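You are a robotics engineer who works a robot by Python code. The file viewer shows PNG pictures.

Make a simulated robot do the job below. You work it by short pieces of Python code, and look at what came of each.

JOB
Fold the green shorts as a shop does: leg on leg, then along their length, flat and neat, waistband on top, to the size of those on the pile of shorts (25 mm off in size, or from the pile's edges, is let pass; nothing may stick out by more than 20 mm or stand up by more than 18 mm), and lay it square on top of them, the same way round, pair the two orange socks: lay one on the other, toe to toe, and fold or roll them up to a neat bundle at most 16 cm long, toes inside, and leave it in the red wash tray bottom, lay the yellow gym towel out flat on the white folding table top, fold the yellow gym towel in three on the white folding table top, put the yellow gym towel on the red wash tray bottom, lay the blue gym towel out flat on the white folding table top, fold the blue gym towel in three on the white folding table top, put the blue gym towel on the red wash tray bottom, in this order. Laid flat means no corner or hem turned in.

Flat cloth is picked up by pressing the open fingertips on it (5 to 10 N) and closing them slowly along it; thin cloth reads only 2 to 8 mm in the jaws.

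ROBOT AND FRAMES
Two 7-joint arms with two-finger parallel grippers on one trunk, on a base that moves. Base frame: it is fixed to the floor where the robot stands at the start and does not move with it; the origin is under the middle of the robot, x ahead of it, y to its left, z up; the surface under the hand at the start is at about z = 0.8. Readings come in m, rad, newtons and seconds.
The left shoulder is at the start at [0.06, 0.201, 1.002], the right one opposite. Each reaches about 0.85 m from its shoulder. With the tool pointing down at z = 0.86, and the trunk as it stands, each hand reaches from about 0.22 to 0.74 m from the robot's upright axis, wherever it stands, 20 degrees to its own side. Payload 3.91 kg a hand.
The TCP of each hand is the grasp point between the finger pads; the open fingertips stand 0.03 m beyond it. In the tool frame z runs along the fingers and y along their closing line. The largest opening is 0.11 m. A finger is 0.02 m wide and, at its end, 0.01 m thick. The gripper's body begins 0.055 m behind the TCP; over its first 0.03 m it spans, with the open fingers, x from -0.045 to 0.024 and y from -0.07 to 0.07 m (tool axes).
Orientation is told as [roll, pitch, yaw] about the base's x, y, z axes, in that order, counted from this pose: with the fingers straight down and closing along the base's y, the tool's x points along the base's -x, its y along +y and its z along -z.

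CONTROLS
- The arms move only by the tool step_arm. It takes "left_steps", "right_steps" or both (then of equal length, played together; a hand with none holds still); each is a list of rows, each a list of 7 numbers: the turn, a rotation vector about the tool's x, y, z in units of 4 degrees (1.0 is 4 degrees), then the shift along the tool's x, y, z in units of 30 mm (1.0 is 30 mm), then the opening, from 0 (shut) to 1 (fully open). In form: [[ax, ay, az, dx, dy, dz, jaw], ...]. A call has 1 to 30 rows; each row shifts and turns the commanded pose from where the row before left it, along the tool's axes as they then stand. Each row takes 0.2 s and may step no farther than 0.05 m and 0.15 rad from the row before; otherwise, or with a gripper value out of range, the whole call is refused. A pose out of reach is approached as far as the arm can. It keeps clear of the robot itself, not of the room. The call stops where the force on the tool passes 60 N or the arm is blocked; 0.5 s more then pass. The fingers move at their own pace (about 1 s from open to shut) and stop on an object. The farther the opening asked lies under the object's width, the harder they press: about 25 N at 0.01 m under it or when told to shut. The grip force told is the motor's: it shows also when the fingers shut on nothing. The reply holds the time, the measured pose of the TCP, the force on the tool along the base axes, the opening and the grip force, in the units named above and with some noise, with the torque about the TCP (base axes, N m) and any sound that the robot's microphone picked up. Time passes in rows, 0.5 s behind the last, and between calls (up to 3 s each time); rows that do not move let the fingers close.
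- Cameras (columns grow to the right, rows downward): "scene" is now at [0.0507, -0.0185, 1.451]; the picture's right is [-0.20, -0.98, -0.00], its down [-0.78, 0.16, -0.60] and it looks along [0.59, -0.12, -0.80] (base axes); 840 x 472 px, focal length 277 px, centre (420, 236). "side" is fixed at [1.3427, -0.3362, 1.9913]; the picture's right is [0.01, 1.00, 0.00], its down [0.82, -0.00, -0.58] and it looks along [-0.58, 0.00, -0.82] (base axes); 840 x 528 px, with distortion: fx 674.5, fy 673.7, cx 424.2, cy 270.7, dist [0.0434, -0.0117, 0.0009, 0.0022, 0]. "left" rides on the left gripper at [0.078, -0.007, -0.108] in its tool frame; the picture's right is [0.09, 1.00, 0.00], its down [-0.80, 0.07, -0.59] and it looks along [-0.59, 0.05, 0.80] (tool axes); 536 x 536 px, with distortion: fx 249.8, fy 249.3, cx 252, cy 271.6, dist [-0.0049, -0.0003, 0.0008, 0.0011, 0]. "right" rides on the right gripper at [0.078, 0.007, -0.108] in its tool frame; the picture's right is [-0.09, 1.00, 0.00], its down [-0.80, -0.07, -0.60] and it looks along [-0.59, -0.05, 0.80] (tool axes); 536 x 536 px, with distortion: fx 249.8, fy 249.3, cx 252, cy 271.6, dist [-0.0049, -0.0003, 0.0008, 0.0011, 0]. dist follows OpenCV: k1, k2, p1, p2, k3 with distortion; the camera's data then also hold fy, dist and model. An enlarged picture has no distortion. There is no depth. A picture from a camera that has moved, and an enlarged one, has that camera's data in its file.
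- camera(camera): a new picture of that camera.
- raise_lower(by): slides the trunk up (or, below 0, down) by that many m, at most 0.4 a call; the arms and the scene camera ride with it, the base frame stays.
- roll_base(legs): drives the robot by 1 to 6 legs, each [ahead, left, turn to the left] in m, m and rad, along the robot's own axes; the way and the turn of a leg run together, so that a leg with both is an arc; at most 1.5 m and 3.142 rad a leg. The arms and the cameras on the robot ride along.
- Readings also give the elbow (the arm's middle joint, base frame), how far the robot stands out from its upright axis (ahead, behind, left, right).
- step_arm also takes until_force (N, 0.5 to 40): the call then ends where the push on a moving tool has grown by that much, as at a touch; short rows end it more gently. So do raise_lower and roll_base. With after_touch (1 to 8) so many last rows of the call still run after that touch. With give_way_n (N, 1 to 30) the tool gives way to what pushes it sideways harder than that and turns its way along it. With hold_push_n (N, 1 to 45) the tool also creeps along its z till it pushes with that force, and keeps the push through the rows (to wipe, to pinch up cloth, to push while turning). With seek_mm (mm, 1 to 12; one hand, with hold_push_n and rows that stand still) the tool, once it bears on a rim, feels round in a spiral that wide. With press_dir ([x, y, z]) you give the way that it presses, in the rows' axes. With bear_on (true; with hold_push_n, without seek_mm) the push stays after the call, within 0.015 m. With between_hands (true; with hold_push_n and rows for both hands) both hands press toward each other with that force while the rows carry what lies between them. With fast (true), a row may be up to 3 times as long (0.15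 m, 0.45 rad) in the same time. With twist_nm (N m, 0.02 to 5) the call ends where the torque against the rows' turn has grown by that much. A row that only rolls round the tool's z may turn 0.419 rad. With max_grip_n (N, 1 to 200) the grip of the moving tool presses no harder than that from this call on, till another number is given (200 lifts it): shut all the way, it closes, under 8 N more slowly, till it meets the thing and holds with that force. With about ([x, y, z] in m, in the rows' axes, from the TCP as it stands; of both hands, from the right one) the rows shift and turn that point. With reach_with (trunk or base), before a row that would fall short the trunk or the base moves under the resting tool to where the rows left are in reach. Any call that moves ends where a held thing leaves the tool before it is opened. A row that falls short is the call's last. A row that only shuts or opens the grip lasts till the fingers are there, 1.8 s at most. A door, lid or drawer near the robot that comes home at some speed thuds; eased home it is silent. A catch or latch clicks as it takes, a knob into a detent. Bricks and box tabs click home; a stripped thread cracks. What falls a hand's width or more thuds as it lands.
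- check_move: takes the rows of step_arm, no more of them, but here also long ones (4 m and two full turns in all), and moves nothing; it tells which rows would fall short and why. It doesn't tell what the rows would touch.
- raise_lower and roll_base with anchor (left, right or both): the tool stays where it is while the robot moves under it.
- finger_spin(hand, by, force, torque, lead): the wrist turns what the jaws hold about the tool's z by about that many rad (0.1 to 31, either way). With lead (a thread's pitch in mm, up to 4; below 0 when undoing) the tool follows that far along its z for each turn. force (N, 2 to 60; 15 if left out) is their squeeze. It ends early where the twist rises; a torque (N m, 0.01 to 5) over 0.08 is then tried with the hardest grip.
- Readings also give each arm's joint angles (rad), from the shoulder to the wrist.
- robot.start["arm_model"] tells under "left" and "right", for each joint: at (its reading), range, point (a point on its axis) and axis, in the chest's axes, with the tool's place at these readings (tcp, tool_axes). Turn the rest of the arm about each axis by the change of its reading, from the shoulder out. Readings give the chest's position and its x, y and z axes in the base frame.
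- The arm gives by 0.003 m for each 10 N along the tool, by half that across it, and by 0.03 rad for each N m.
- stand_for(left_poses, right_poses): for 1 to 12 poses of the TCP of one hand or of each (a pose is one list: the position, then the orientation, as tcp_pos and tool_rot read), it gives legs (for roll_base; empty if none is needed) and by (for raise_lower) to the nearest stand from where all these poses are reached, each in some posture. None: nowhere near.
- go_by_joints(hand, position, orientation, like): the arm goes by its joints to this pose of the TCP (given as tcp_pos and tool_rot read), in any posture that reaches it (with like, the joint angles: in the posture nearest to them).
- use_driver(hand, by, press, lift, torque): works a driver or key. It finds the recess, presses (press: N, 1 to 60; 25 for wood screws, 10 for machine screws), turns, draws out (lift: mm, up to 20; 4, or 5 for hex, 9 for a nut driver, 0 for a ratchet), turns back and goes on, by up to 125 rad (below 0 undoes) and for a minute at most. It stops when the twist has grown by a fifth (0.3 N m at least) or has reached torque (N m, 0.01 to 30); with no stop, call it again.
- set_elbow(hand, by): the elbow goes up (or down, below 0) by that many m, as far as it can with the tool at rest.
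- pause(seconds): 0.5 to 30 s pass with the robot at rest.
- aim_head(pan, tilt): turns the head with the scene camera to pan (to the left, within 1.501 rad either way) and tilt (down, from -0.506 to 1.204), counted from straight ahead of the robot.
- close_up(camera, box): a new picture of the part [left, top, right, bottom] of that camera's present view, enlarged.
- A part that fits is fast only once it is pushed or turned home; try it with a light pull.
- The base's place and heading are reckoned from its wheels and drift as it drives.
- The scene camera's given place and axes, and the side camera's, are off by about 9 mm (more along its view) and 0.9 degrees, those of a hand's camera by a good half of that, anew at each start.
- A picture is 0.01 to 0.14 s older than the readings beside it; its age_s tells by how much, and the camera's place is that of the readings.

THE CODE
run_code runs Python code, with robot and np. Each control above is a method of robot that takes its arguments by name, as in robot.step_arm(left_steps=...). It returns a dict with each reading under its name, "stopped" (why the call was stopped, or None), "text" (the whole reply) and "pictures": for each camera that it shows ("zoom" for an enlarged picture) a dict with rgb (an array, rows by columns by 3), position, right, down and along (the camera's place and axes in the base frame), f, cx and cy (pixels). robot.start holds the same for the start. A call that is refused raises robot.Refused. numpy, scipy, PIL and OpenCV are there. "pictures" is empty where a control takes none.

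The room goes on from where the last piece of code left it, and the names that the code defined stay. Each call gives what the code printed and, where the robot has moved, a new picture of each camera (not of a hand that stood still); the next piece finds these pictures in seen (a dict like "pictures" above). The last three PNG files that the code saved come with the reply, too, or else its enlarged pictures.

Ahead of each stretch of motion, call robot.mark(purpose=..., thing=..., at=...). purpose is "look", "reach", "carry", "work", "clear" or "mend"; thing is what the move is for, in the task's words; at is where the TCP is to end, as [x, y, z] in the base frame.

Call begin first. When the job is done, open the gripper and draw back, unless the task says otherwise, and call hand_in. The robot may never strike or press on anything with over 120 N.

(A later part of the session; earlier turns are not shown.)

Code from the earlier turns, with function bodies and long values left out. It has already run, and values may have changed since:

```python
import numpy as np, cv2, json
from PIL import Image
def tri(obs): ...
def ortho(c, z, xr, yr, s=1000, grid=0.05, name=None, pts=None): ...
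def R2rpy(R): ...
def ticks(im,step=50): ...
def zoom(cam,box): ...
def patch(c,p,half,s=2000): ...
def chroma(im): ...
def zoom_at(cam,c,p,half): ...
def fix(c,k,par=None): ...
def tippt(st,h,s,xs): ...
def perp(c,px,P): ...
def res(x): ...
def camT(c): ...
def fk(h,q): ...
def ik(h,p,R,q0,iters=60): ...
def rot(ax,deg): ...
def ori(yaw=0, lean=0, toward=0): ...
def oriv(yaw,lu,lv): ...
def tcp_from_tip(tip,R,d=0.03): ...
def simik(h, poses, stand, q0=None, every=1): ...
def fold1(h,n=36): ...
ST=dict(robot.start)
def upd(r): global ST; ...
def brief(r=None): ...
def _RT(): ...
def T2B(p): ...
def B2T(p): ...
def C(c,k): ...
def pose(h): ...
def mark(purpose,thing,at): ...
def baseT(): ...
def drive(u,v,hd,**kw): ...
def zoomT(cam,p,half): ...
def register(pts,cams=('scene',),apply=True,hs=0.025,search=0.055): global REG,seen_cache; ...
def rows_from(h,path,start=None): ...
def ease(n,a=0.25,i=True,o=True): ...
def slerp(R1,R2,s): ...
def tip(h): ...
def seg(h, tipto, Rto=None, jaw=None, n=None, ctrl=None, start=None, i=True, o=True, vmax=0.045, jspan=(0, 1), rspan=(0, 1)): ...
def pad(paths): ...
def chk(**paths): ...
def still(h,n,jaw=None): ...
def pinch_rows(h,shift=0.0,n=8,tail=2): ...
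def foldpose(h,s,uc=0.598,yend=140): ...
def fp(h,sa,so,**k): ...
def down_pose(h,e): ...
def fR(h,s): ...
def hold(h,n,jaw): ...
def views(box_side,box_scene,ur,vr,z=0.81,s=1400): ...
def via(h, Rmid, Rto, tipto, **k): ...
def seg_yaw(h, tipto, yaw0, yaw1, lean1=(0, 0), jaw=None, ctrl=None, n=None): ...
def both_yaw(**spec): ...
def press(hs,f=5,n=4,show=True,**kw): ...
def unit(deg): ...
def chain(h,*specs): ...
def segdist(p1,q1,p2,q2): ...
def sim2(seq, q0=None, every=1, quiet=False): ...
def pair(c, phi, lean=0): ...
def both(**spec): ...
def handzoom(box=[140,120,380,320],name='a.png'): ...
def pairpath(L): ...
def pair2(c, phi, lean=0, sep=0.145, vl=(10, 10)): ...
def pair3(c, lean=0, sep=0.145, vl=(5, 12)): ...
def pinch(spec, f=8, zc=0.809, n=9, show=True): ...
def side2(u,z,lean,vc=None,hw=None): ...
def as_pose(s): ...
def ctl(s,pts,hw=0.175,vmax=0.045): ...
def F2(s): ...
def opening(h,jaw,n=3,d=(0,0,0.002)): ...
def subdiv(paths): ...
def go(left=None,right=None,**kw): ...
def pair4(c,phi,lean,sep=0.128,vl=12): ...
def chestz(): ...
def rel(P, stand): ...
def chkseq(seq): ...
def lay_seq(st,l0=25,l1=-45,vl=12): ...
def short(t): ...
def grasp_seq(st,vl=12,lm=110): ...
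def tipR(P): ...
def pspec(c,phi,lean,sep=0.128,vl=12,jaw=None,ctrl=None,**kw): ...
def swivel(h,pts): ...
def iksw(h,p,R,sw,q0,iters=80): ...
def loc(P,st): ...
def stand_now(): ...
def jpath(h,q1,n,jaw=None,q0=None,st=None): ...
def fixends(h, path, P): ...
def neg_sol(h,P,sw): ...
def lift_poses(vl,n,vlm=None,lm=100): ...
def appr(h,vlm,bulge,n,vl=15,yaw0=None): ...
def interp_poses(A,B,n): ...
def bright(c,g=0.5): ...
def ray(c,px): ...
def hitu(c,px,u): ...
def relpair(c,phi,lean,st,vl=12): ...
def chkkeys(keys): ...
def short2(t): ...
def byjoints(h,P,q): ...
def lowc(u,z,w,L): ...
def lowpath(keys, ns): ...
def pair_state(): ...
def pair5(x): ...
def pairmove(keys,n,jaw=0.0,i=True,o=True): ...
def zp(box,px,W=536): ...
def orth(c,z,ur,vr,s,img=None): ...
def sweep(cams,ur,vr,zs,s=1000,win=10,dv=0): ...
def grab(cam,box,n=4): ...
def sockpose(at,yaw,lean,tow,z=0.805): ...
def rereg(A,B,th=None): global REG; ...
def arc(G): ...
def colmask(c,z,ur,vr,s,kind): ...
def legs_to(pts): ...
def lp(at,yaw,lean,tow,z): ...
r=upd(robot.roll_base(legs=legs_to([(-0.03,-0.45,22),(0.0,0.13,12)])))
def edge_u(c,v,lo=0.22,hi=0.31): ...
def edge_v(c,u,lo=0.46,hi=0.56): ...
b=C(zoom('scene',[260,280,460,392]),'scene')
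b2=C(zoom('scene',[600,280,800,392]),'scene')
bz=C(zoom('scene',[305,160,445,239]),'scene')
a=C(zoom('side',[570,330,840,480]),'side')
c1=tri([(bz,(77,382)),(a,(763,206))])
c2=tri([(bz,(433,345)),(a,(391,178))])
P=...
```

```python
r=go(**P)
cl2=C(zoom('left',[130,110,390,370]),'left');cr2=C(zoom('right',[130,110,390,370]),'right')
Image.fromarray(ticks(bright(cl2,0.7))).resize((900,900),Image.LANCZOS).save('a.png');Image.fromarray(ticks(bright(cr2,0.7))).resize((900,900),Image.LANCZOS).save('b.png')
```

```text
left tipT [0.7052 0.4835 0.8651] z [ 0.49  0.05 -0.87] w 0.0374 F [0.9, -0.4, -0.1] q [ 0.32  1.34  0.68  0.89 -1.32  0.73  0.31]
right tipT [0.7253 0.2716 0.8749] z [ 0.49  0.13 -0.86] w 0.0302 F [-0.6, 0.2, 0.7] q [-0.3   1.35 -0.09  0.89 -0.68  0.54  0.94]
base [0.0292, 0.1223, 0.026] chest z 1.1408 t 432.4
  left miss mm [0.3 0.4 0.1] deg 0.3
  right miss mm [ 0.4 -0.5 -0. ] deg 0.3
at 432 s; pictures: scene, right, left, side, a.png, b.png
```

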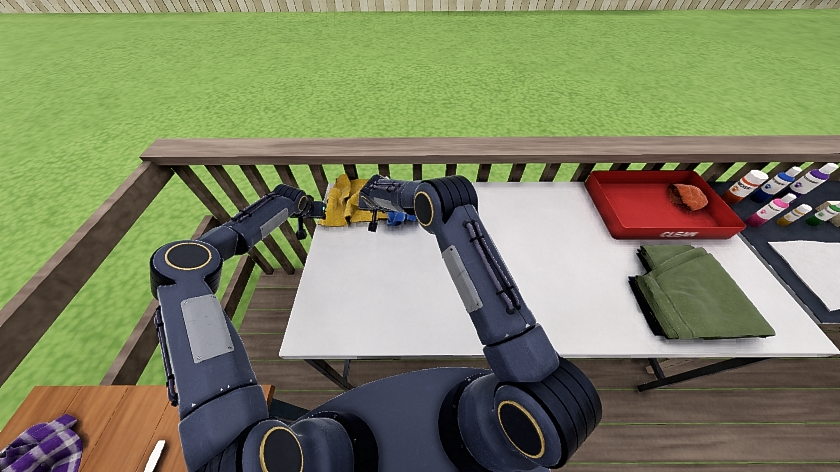

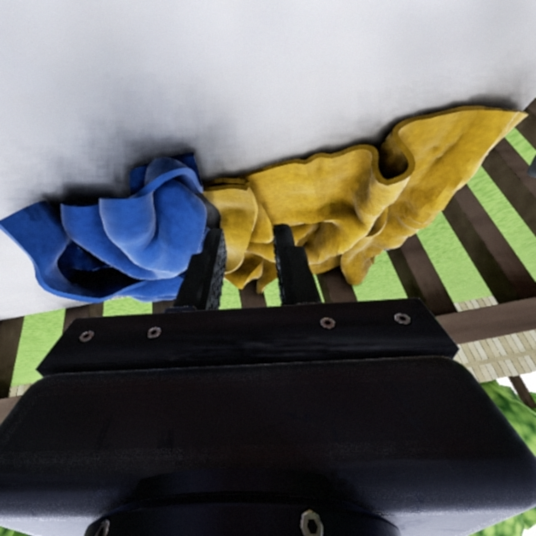

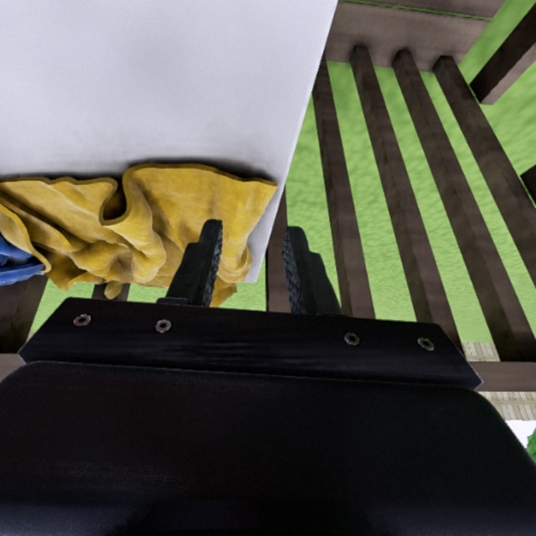

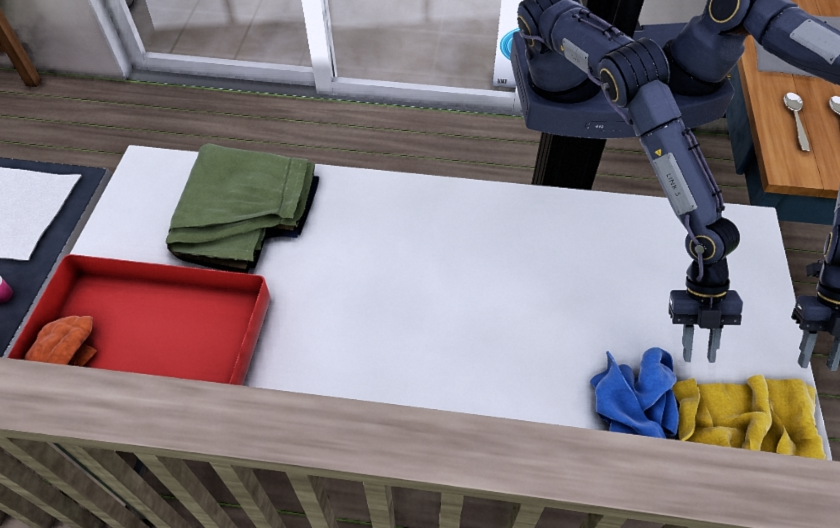

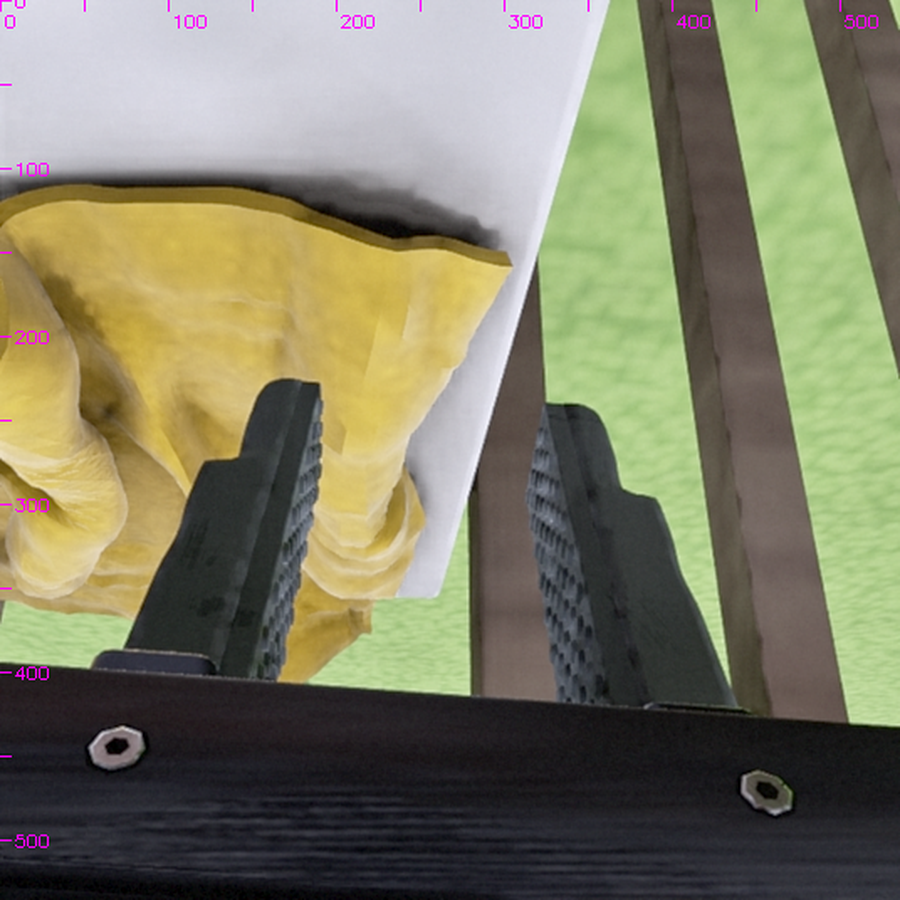

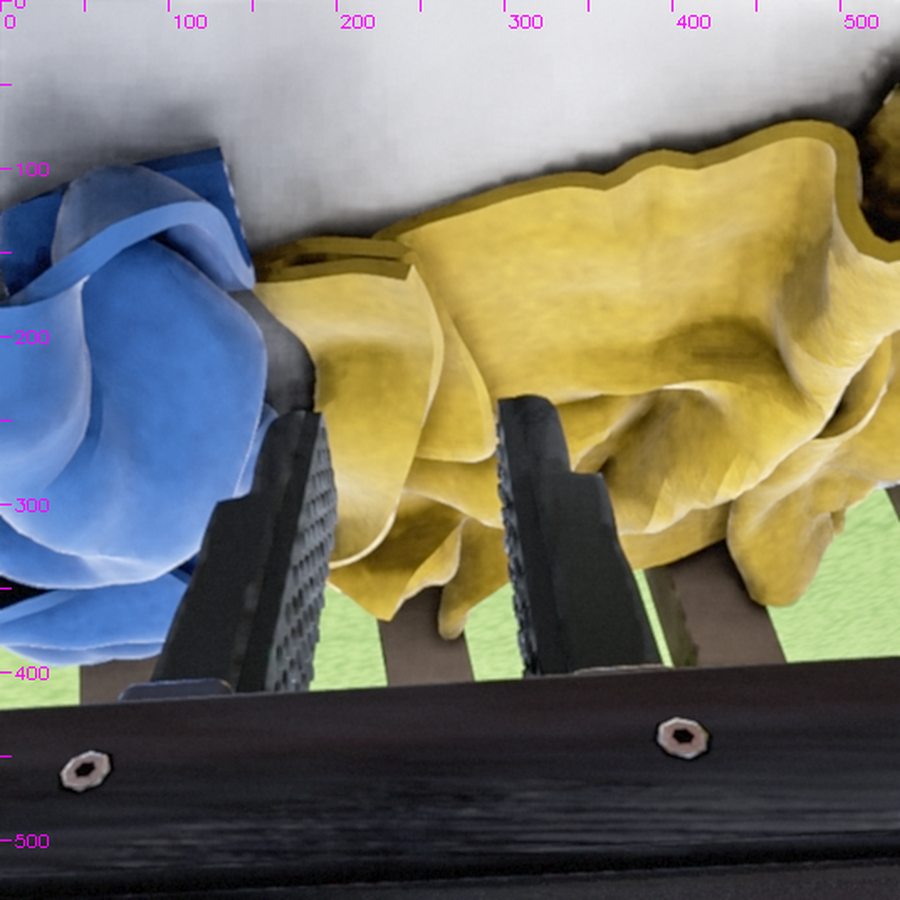

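```python
print(tri([(cr2,(245,163)),(a,(391,178))]),tri([(cl2,(303,156)),(a,(763,206))]))
spec={'left':dict(at=(0.733,0.484),R=ori(5,32,5),w=0.034,z=0.814,shift=0.0,ctrl=[[0.728,0.484,0.84]]),'right':dict(at=(0.757,0.264),R=ori(14,35,14),w=0.026,z=0.818,shift=0.0,ctrl=[[0.752,0.264,0.85]])}
chk(**both(**{h:dict(tipto=[*s['at'],0.808],Rto=s['R']) for h,s in spec.items()}))
mark('reach','yellow gym towel',[0.717,0.483,0.835])
r=pinch(spec,f=6,n=6)
cl2=C(zoom('left',[130,110,390,370]),'left');cr2=C(zoom('right',[130,110,390,370]),'right')
Image.fromarray(np.hstack([bright(cl2,0.7),bright(cr2,0.7)])).resize((1500,750),Image.LANCZOS).save('b.png')
```

```text
(array([0.7347, 0.2787, 0.8248]), [0.0005, 0.0005]) (array([0.7173, 0.5025, 0.8114]), [0.0005, 0.0005])
2 rows: every row is in reach
pressed [('left', array([0.7332, 0.4839, 0.8088]), [0.4, -0.2, 5.7]), ('right', array([0.7576, 0.264 , 0.8143]), [-0.3, -0.1, 4.5])]
left tipT [0.7334 0.4832 0.8087] z [ 0.54  0.04 -0.84] w 0.004 F [1.1, 0.2, 6.4] q [ 0.28  1.52  0.67  0.65 -1.29  0.63  0.28]
right tipT [0.7581 0.2643 0.8139] z [ 0.57  0.14 -0.81] w 0.0 F [-0.7, 1.7, 5.7] q [-0.24  1.54 -0.12  0.71 -0.77  0.45  0.75]
base [0.0292, 0.1224, 0.026] chest z 1.1408 t 439.2
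grip [23.5, 19.4]
at 439 s; pictures: scene, right, left, side, b.png
```

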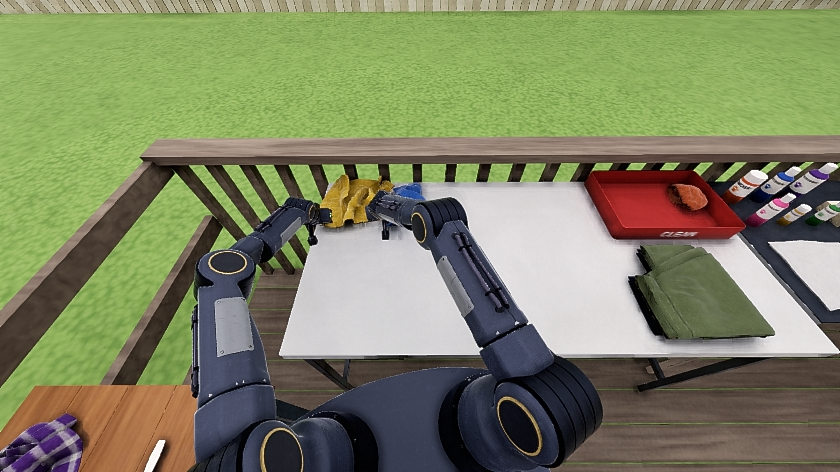

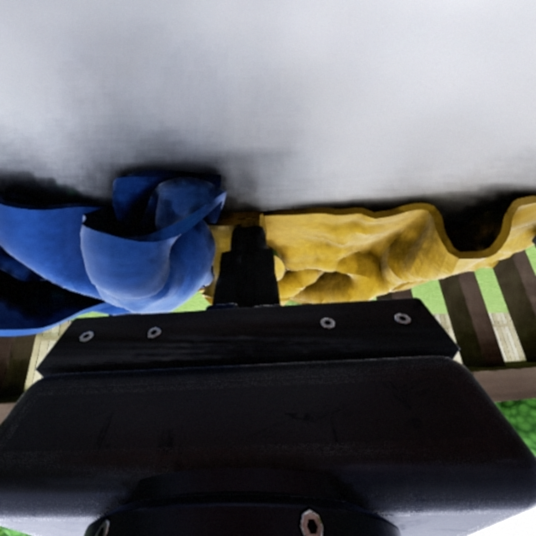

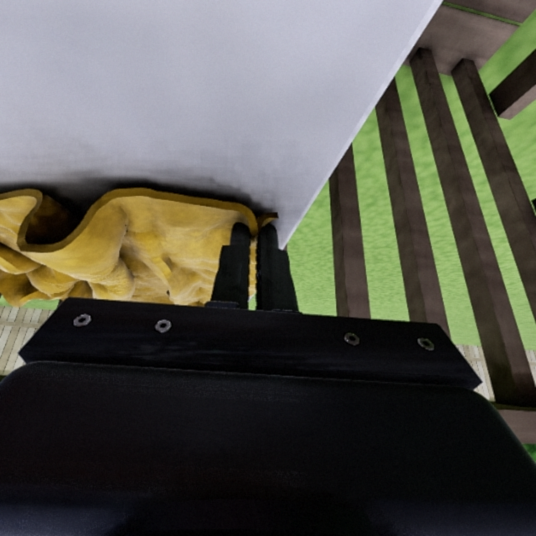

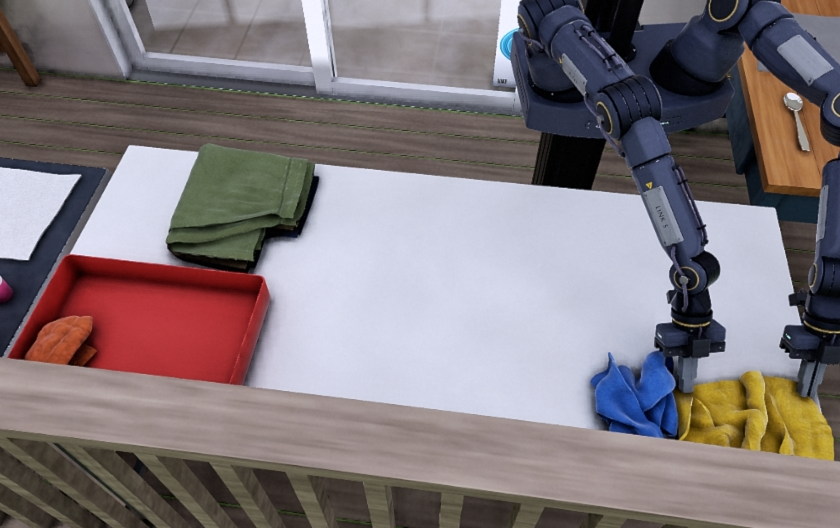

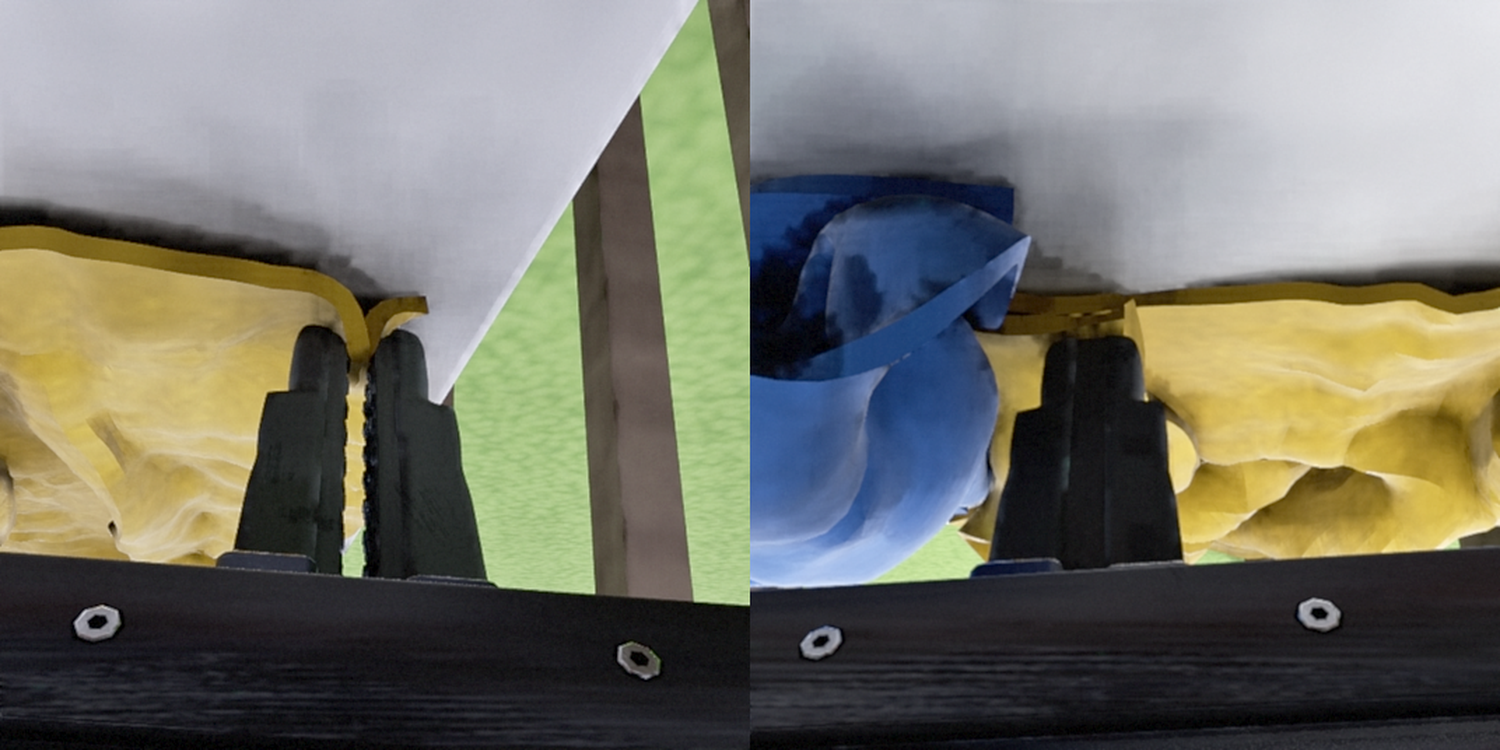

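```python
mark('mend','yellow gym towel',[0.74,0.26,0.84])
t0=np.array(tip('right'))
r=go(right=seg('right',[0.754,0.267,0.838],jaw=0.038/0.11,ctrl=[t0+[-0.004,0,0.02]],n=4,jspan=(0.3,1)),show=False)
cr2=C(zoom('right',[150,130,350,330]),'right');Image.fromarray(ticks(bright(cr2,0.6))).resize((900,900),Image.LANCZOS).save('b.png')
a=C(zoom('side',[640,340,760,440]),'side');Image.fromarray(ticks(a['rgb'])).save('a.png')
brief(r)
```

```text
left tipT [0.7335 0.4832 0.8087] z [ 0.54  0.04 -0.84] w 0.004 F [1.3, 0.2, 6.3] q [ 0.28  1.52  0.66  0.66 -1.29  0.63  0.28]
right tipT [0.7536 0.2666 0.8355] z [ 0.56  0.13 -0.82] w 0.0382 F [-0.3, 0.0, 0.8] q [-0.26  1.48 -0.11  0.76 -0.76  0.47  0.75]
base [0.0292, 0.1223, 0.026] chest z 1.1408 t 440.4
at 440 s; pictures: scene, right, side, b.png, a.png
```

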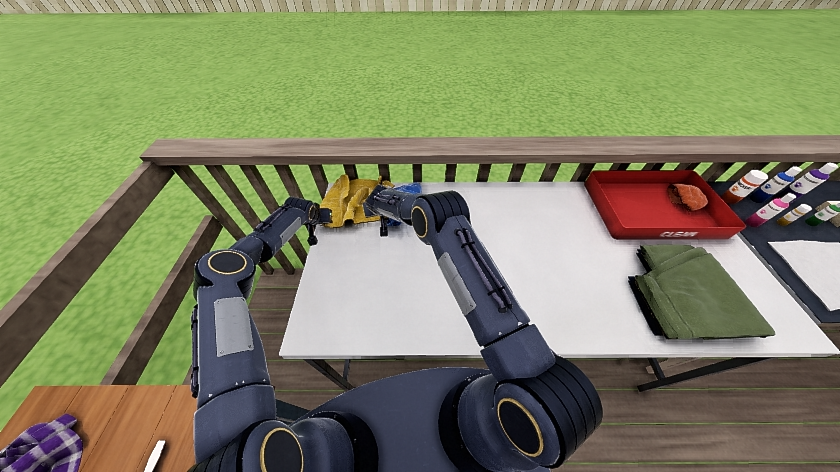

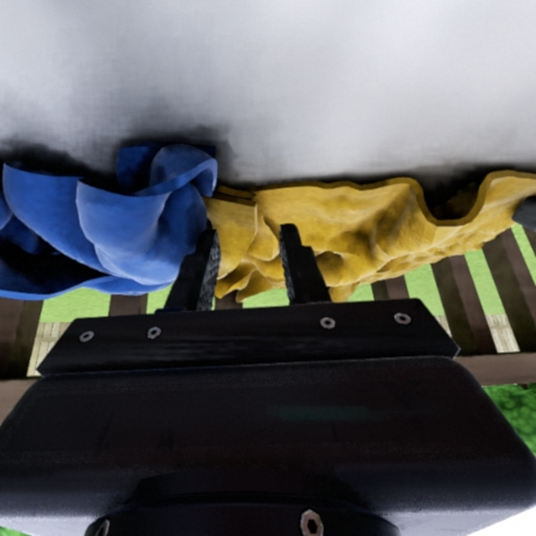

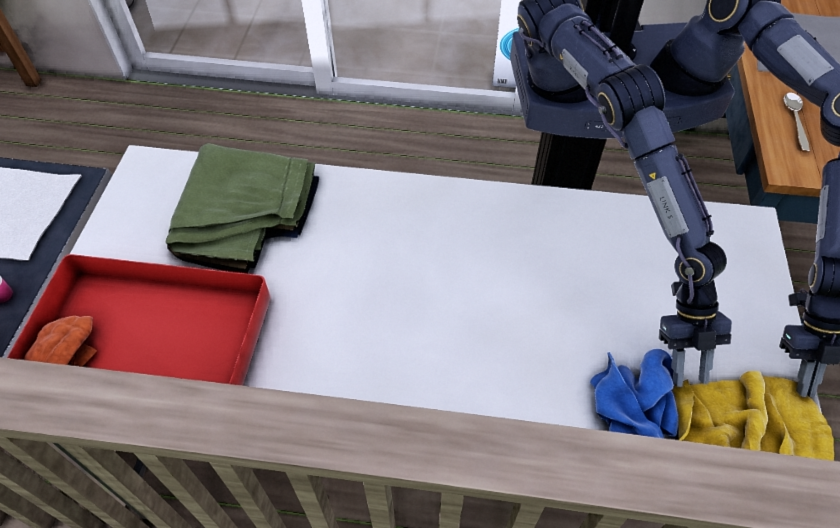

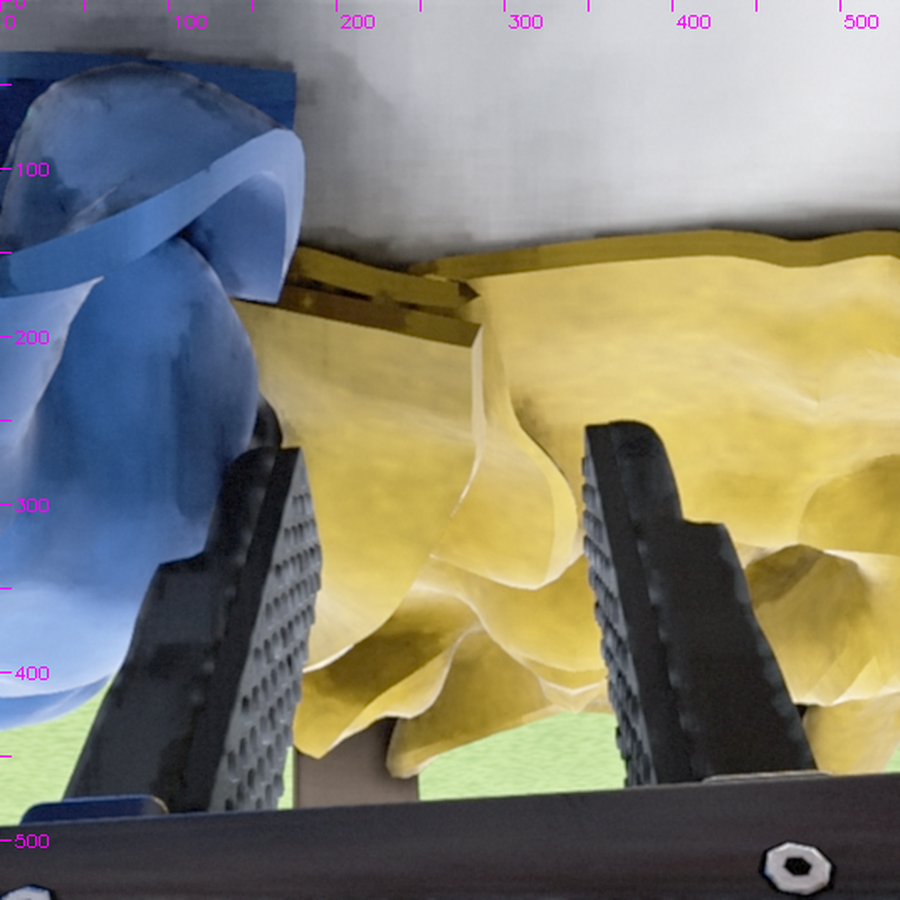

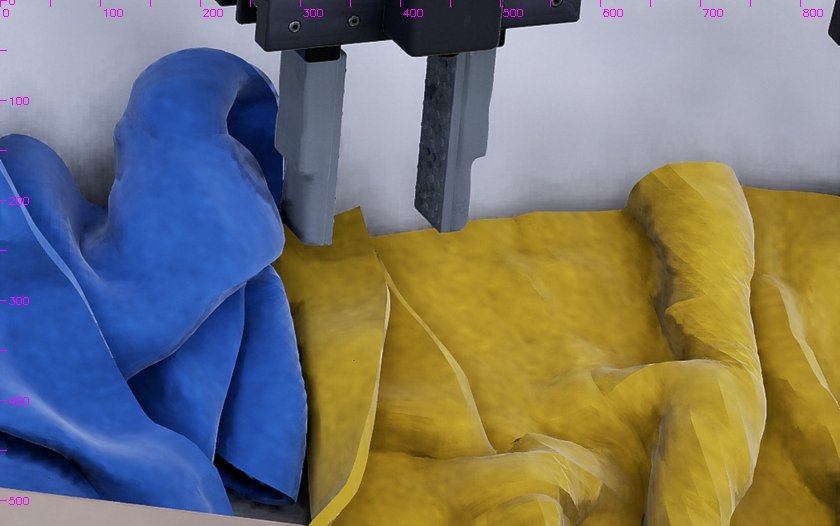

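```python
def curve_tri(c1,P1,c2,P2):
    P2=np.array(P2,float);D=np.vstack([np.linspace(p,q,25) for p,q in zip(P2[:-1],P2[1:])])
    for p in P1:
        best=min((tri([(c1,p),(c2,q)]) for q in D),key=lambda t:t[1][0]);print(p,best[0].round(4),best[1][0])
print('flap edge');curve_tri(a,[(360,207),(375,245),(388,295),(383,340),(374,420)],cr2,[(283,205),(284,235),(286,265),(278,297),(257,330),(225,368)])
print('pleat');curve_tri(a,[(374,238),(392,285),(430,330),(465,390),(488,450)],cr2,[(285,177),(298,205),(306,245),(330,275),(342,305),(325,348)])
print('pads',tip('right'),pose('right')[1][:,1])
```

```text
flap edge
(360, 207) [0.7385 0.2676 0.8242] 0.0
(375, 245) [0.7538 0.271  0.8257] 0.0
(388, 295) [0.7736 0.273  0.827 ] 0.0003
(383, 340) [0.7815 0.2771 0.8074] 0.0
(374, 420) [0.8233 0.2631 0.83  ] 0.0
pleat
(374, 238) [0.747  0.2737 0.8181] 0.0
(392, 285) [0.7638 0.2791 0.8159] 0.0001
(430, 330) [0.7802 0.2904 0.817 ] 0.0
(465, 390) [0.8012 0.3002 0.8155] 0.0007
(488, 450) [0.8194 0.3074 0.8073] 0.0021
pads [0.7536 0.2666 0.8355] [-0.2389  0.971  -0.0041]
at 440 s; pictures: none, as the robot has not moved
```

```python
mark('reach','yellow gym towel',[0.742,0.258,0.845])
Rr=pose('right')[1]
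A1=seg('right',[0.760,0.2625,0.820],jaw=0.034/0.11,n=3)
A2=[(A1[-1][0]-Rr[:,1]*0.009*min(1,i/6),Rr,max(0,0.034/0.11*(1-(i+1)/6))) for i in range(10)]
r=go(right=A1+A2);print(ST['right_gripper_force'])
cr2=C(zoom('right',[150,130,350,330]),'right');Image.fromarray(ticks(bright(cr2,0.6))).resize((900,900),Image.LANCZOS).save('b.png')
a=C(zoom('side',[640,340,760,440]),'side');Image.fromarray(ticks(a['rgb'])).save('a.png')
```

```text
left tipT [0.7335 0.4832 0.8087] z [ 0.54  0.04 -0.84] w 0.004 F [0.9, 0.1, 7.0] q [ 0.28  1.52  0.66  0.66 -1.29  0.63  0.28]
right tipT [0.7622 0.2536 0.8197] z [ 0.56  0.14 -0.82] w 0.0036 F [-0.3, 0.3, 1.0] q [-0.22  1.52 -0.1   0.73 -0.76  0.45  0.72]
base [0.0292, 0.1224, 0.026] chest z 1.1408 t 443.4
  right miss mm [ 0.  -0.2 -0.4] deg 0.3
25.0
at 443 s; pictures: scene, right, side, b.png, a.png
```

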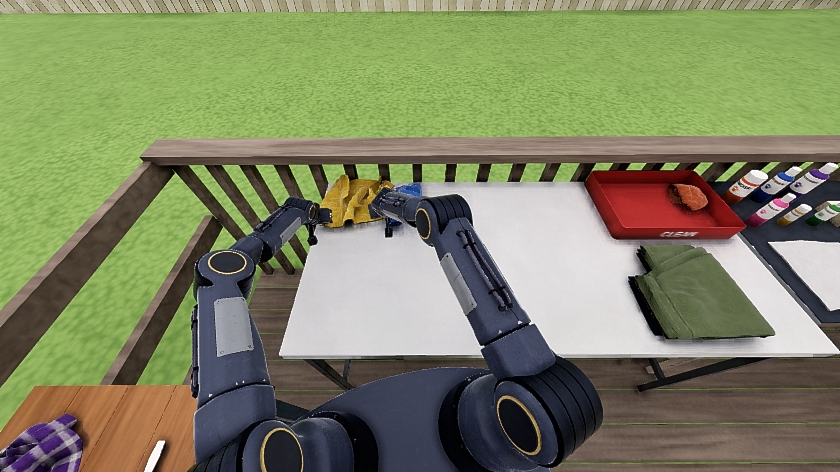

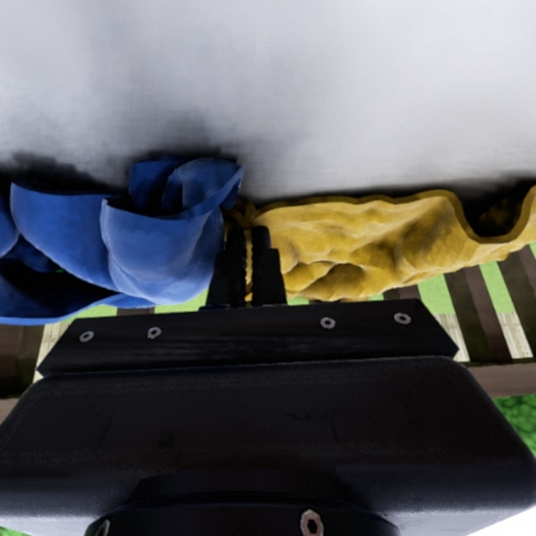

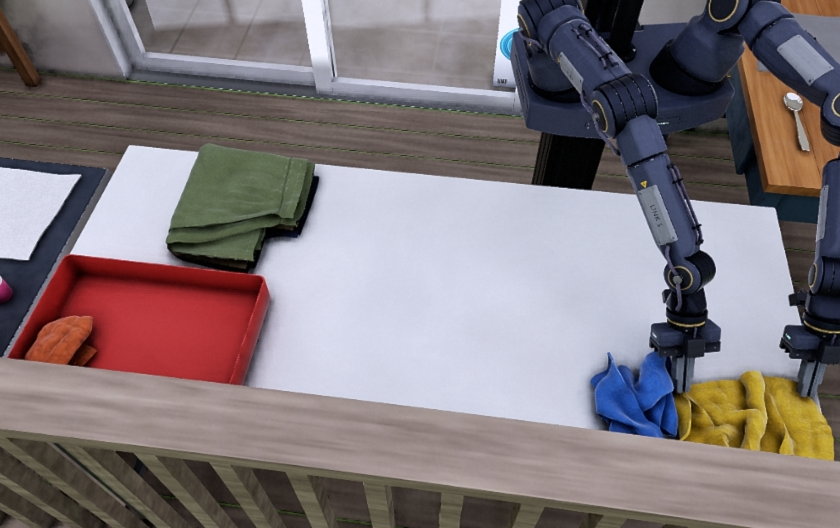

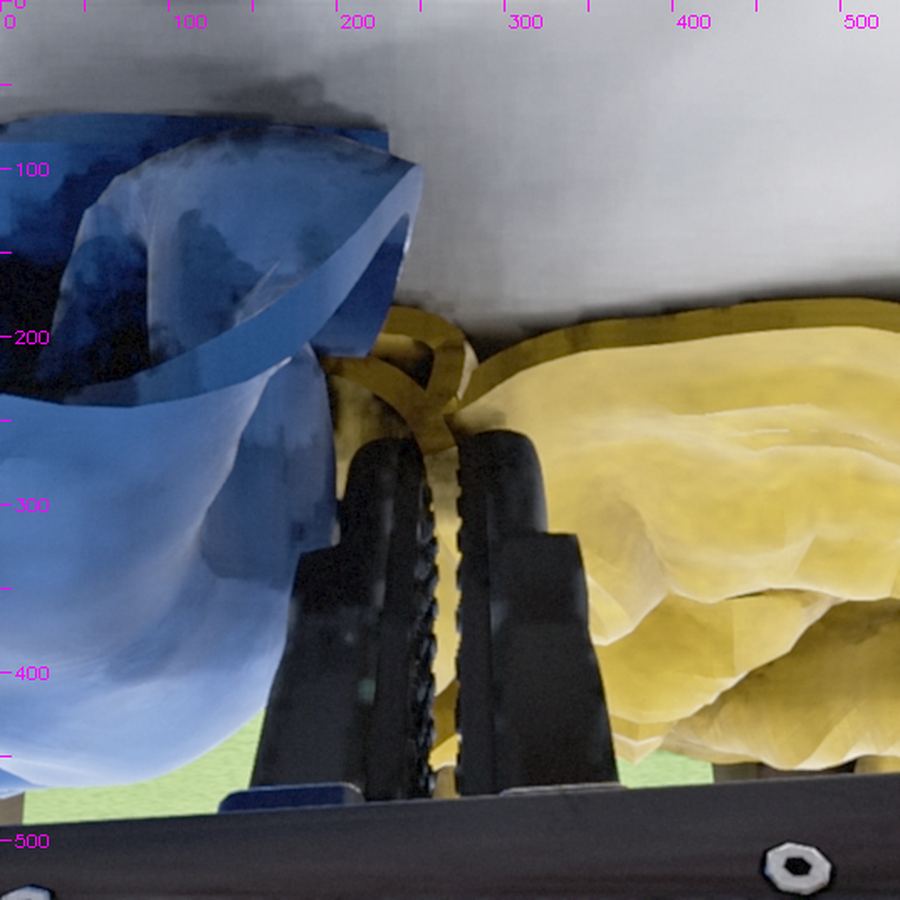

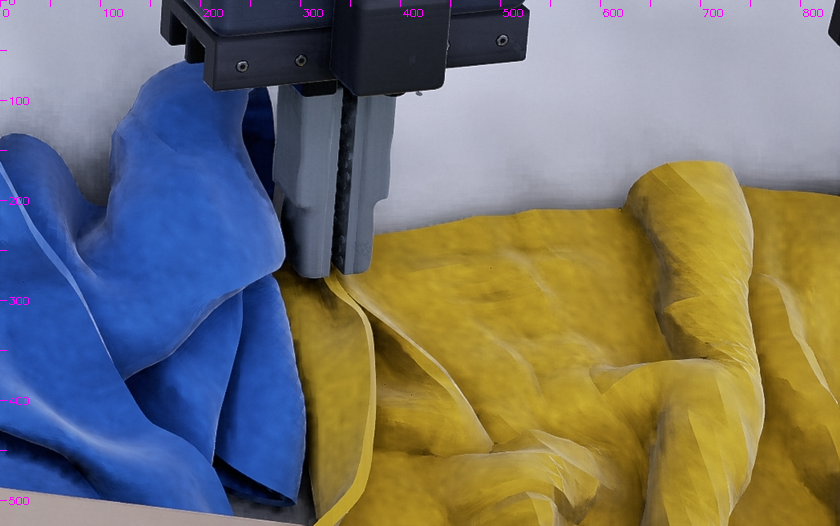

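```python
mark('carry','yellow gym towel',[0.60,0.47,0.96])
P=both(left=dict(tipto=[0.62,0.485,0.94],Rto=ori(0,20,0),jaw=0.0,ctrl=[[0.725,0.483,0.88]],vmax=0.03),right=dict(tipto=[0.63,0.225,0.94],Rto=ori(5,22,14),jaw=0.0,ctrl=[[0.75,0.256,0.89]],vmax=0.03))
r=go(**P)
cl2=C(zoom('left',[60,60,460,400]),'left');cr2=C(zoom('right',[100,60,500,400]),'right')
Image.fromarray(np.hstack([bright(cl2,0.7),bright(cr2,0.7)])).resize((1500,750),Image.LANCZOS).save('b.png')
a=C(zoom('side',[600,280,840,470]),'side');Image.fromarray(ticks(a['rgb'])).save('a.png')
```

```text
left tipT [0.6206 0.4853 0.9374] z [ 0.34  0.   -0.94] w 0.004 F [0.7, 0.0, 0.0] q [ 0.41  1.07  0.73  1.18 -1.16  0.94  0.31]
right tipT [0.6301 0.2245 0.9397] z [ 0.37  0.09 -0.93] w 0.0036 F [0.4, 0.5, 0.5] q [-0.37  1.01 -0.09  1.34 -0.64  0.61  0.87]
base [0.0292, 0.1223, 0.026] chest z 1.1405 t 446.1
  left miss mm [ 0.8  0.1 -2.5] deg 0.5
  right miss mm [ 0.  -0.4 -0.3] deg 0.7
at 446 s; pictures: scene, right, left, side, b.png, a.png
```

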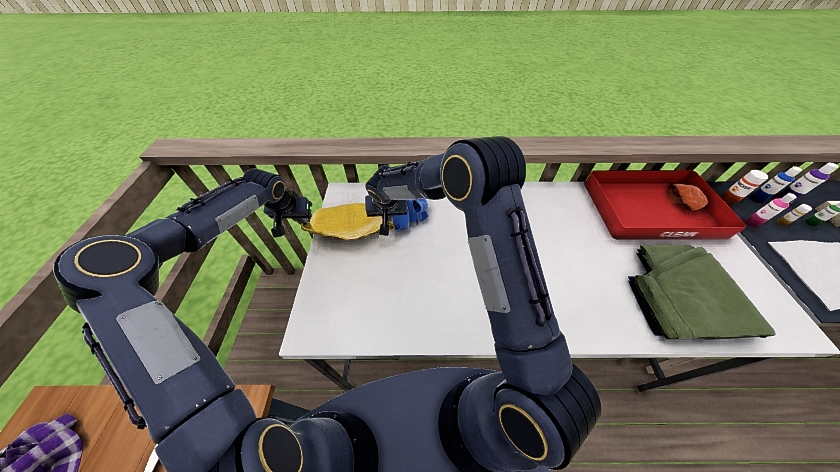

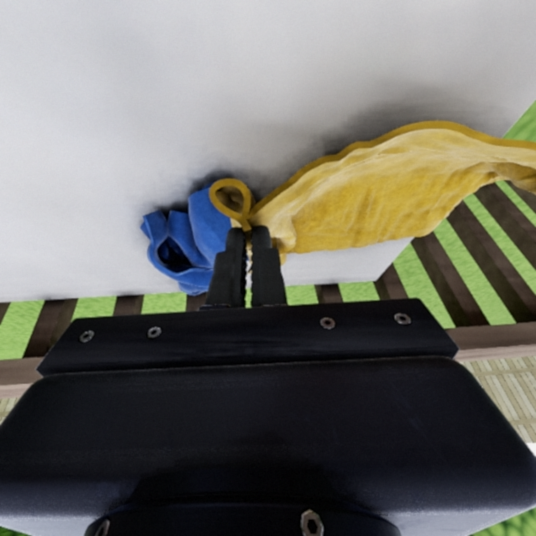

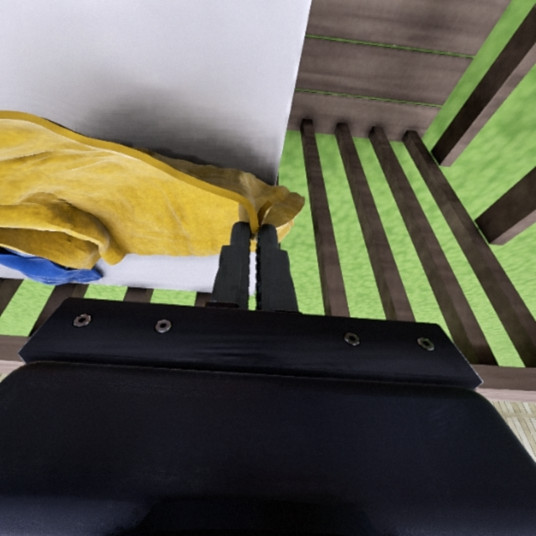

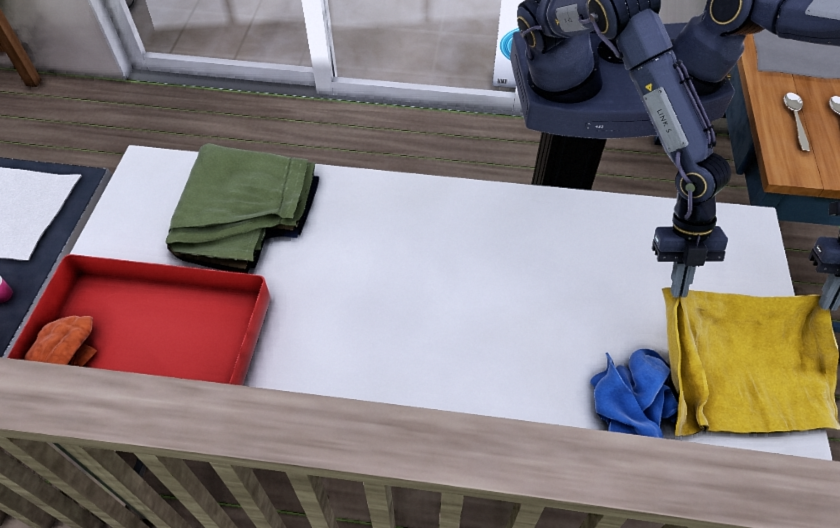

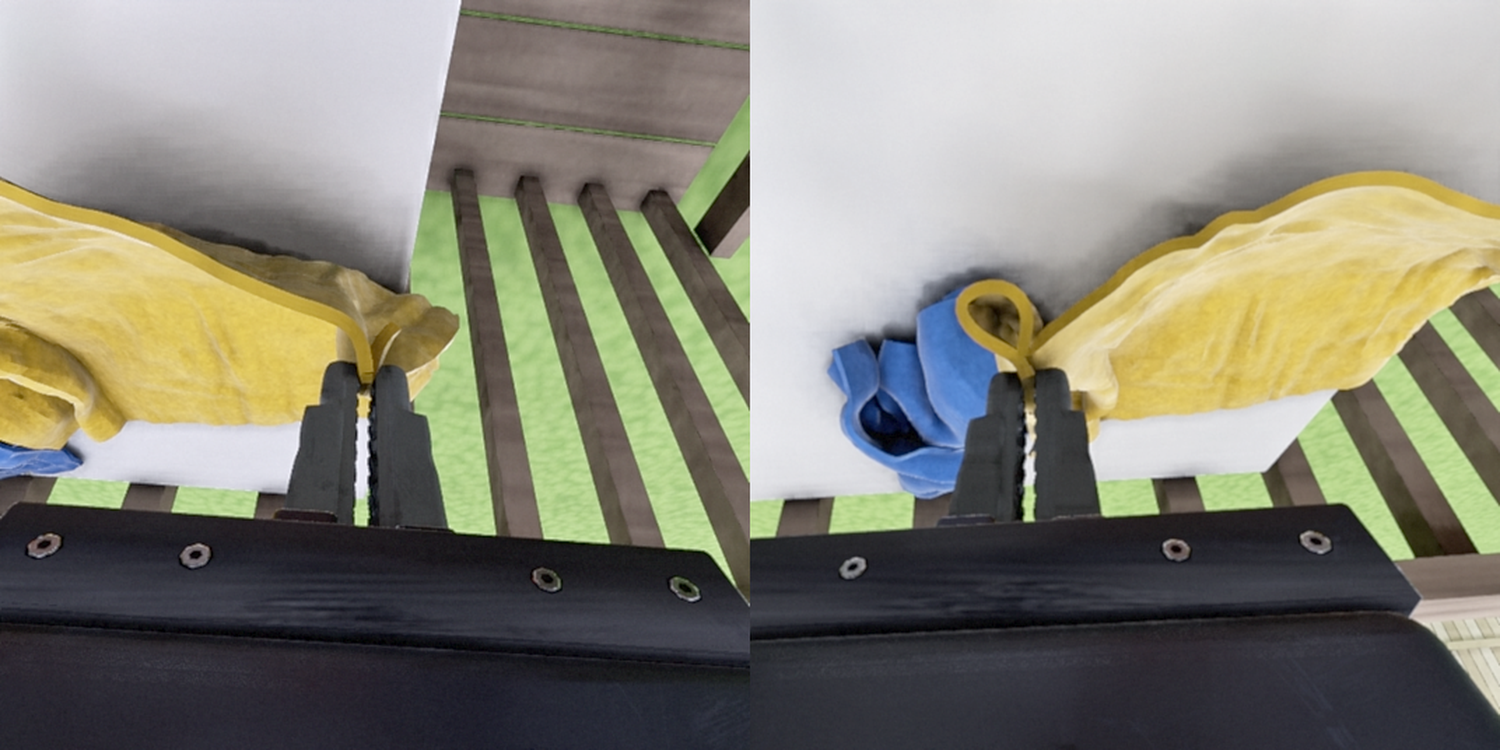

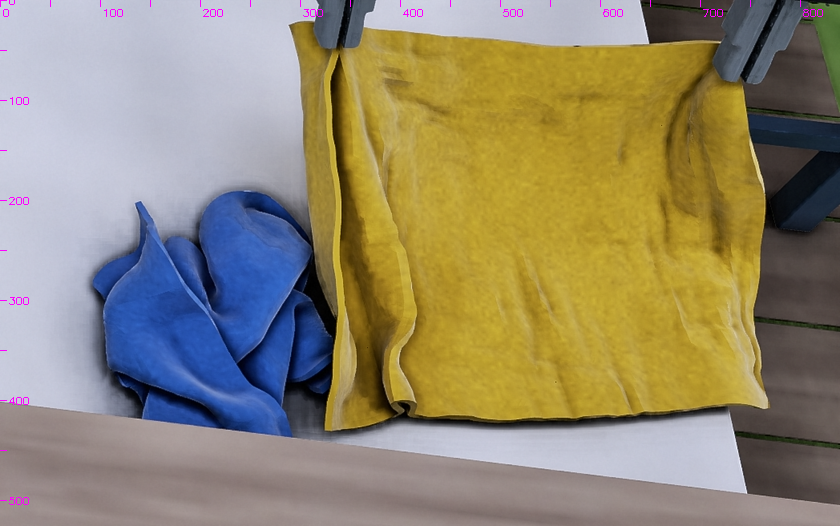

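```python
def PP(u,v,z,yaw,lu,lv):
    R=oriv(yaw,lu,lv);return (tcp_from_tip(np.array([u,v,z]),R),R)
def towel_seq(st,vc,un=0.345,uf=0.575):
    s=[(st,PP(0.66,vc+0.17,1.09,0,25,0),PP(0.66,vc-0.105,1.09,0,25,0)),(st,PP(0.5,vc+0.17,0.95,0,20,0),PP(0.5,vc-0.105,0.95,0,20,0)),(st,PP(0.345,vc+0.17,0.81,0,10,0),PP(0.345,vc-0.105,0.81,0,10,0))]
    s+=[(st,PP(0.345,vc+0.05,0.88,0,0,0),PP(0.5,vc-0.18,0.88,0,0,0))]
    for sg in(-1,1):
        for v,z,l in((0.18,0.81,0),(0.07,0.93,0),(-0.05,0.82,25)):
            s.append((st,PP(un,vc+sg*v,z,0,0,sg*l),PP(uf,vc+sg*v,z,0,10,sg*l)))
    return s
for ub in(-0.02,0.01):
  for vb,hd in((-0.27,12),(-0.27,22),(-0.2,15),(-0.33,20)):
    print(ub,vb,hd,short2(chkseq(towel_seq((ub,vb,hd,1.141),-0.13))))
```

```text
-0.02 -0.27 12 r 7, 8, 9  joint 4 at its end (1 is at the shoulder); short by 0.015 m
-0.02 -0.27 22 every row is in reach
-0.02 -0.2 15 every row is in reach
-0.02 -0.33 20 r 7, 8, 9  joint 4 at its end (1 is at the shoulder); short by 0.03 m
0.01 -0.27 12 r 8  joint 4 at its end (1 is at the shoulder); short by 0.08 m
0.01 -0.27 22 every row is in reach
0.01 -0.2 15 every row is in reach
0.01 -0.33 20 r 7, 8, 9  joint 4 at its end (1 is at the shoulder); short by 0.012 m
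at 446 s; pictures: scene, side
```

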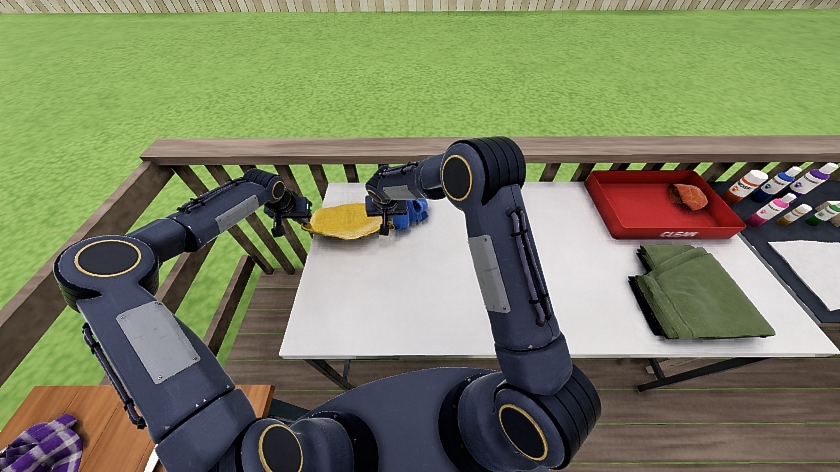

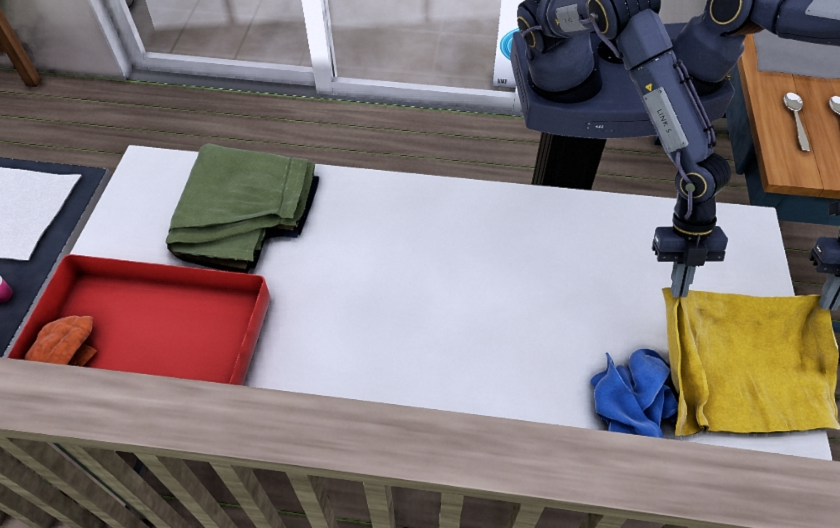

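```python
mark('carry','yellow gym towel',[0.60,0.04,1.15])
P=both(left=dict(tipto=[0.60,0.385,1.13],Rto=ori(0,15,0),jaw=0.0,ctrl=[[0.58,0.49,1.05],[0.58,0.47,1.13]],vmax=0.04),right=dict(tipto=[0.60,0.11,1.13],Rto=ori(0,15,0),jaw=0.0,ctrl=[[0.58,0.22,1.05],[0.58,0.195,1.13]],vmax=0.04))
chk(**P);r=go(**P)
if not r['stopped']:
    r=drive(-0.01,-0.19,15);brief(r);print(baseT())
a=C(zoom('side',[380,100,760,380]),'side');Image.fromarray(ticks(a['rgb'])).save('a.png')
b=C(zoom('scene',[280,130,600,340]),'scene');Image.fromarray(ticks(b['rgb'])).save('b.png')
```

```text
11 rows: every row is in reach
left tipT [0.6004 0.3848 1.1304] z [ 0.26 -0.   -0.97] w 0.004 F [0.7, -0.5, -0.1] q [ 0.13  0.86  0.83  1.04 -0.98  1.4   0.37]
right tipT [0.6006 0.109  1.13  ] z [ 0.25  0.   -0.97] w 0.0036 F [-0.3, 0.3, 0.0] q [-0.3   0.58 -0.01  1.32 -0.49  1.14  0.65]
base [0.0292, 0.1224, 0.026] chest z 1.141 t 449.0
  left miss mm [ 0.3 -0.   0.4] deg 0.3
  right miss mm [ 0.7 -1.1  0. ] deg 0.4
left tipT [0.5738 0.1028 1.1305] z [ 0.26  0.01 -0.97] w 0.004 F [0.6, -0.1, 0.1] q [ 0.13  0.86  0.83  1.04 -0.98  1.4   0.37]
right tipT [ 0.5898 -0.1725  1.13  ] z [ 0.25  0.02 -0.97] w 0.0036 F [-0.2, 0.2, 0.1] q [-0.3   0.58 -0.01  1.32 -0.49  1.14  0.65]
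base [-0.0393, -0.19, 0.088] chest z 1.141 t 451.5
(np.float64(-0.00863136252767492), np.float64(-0.18820901638389811), np.float64(15.247231284425824))
at 452 s; pictures: scene, right, left, side, a.png, b.png
```

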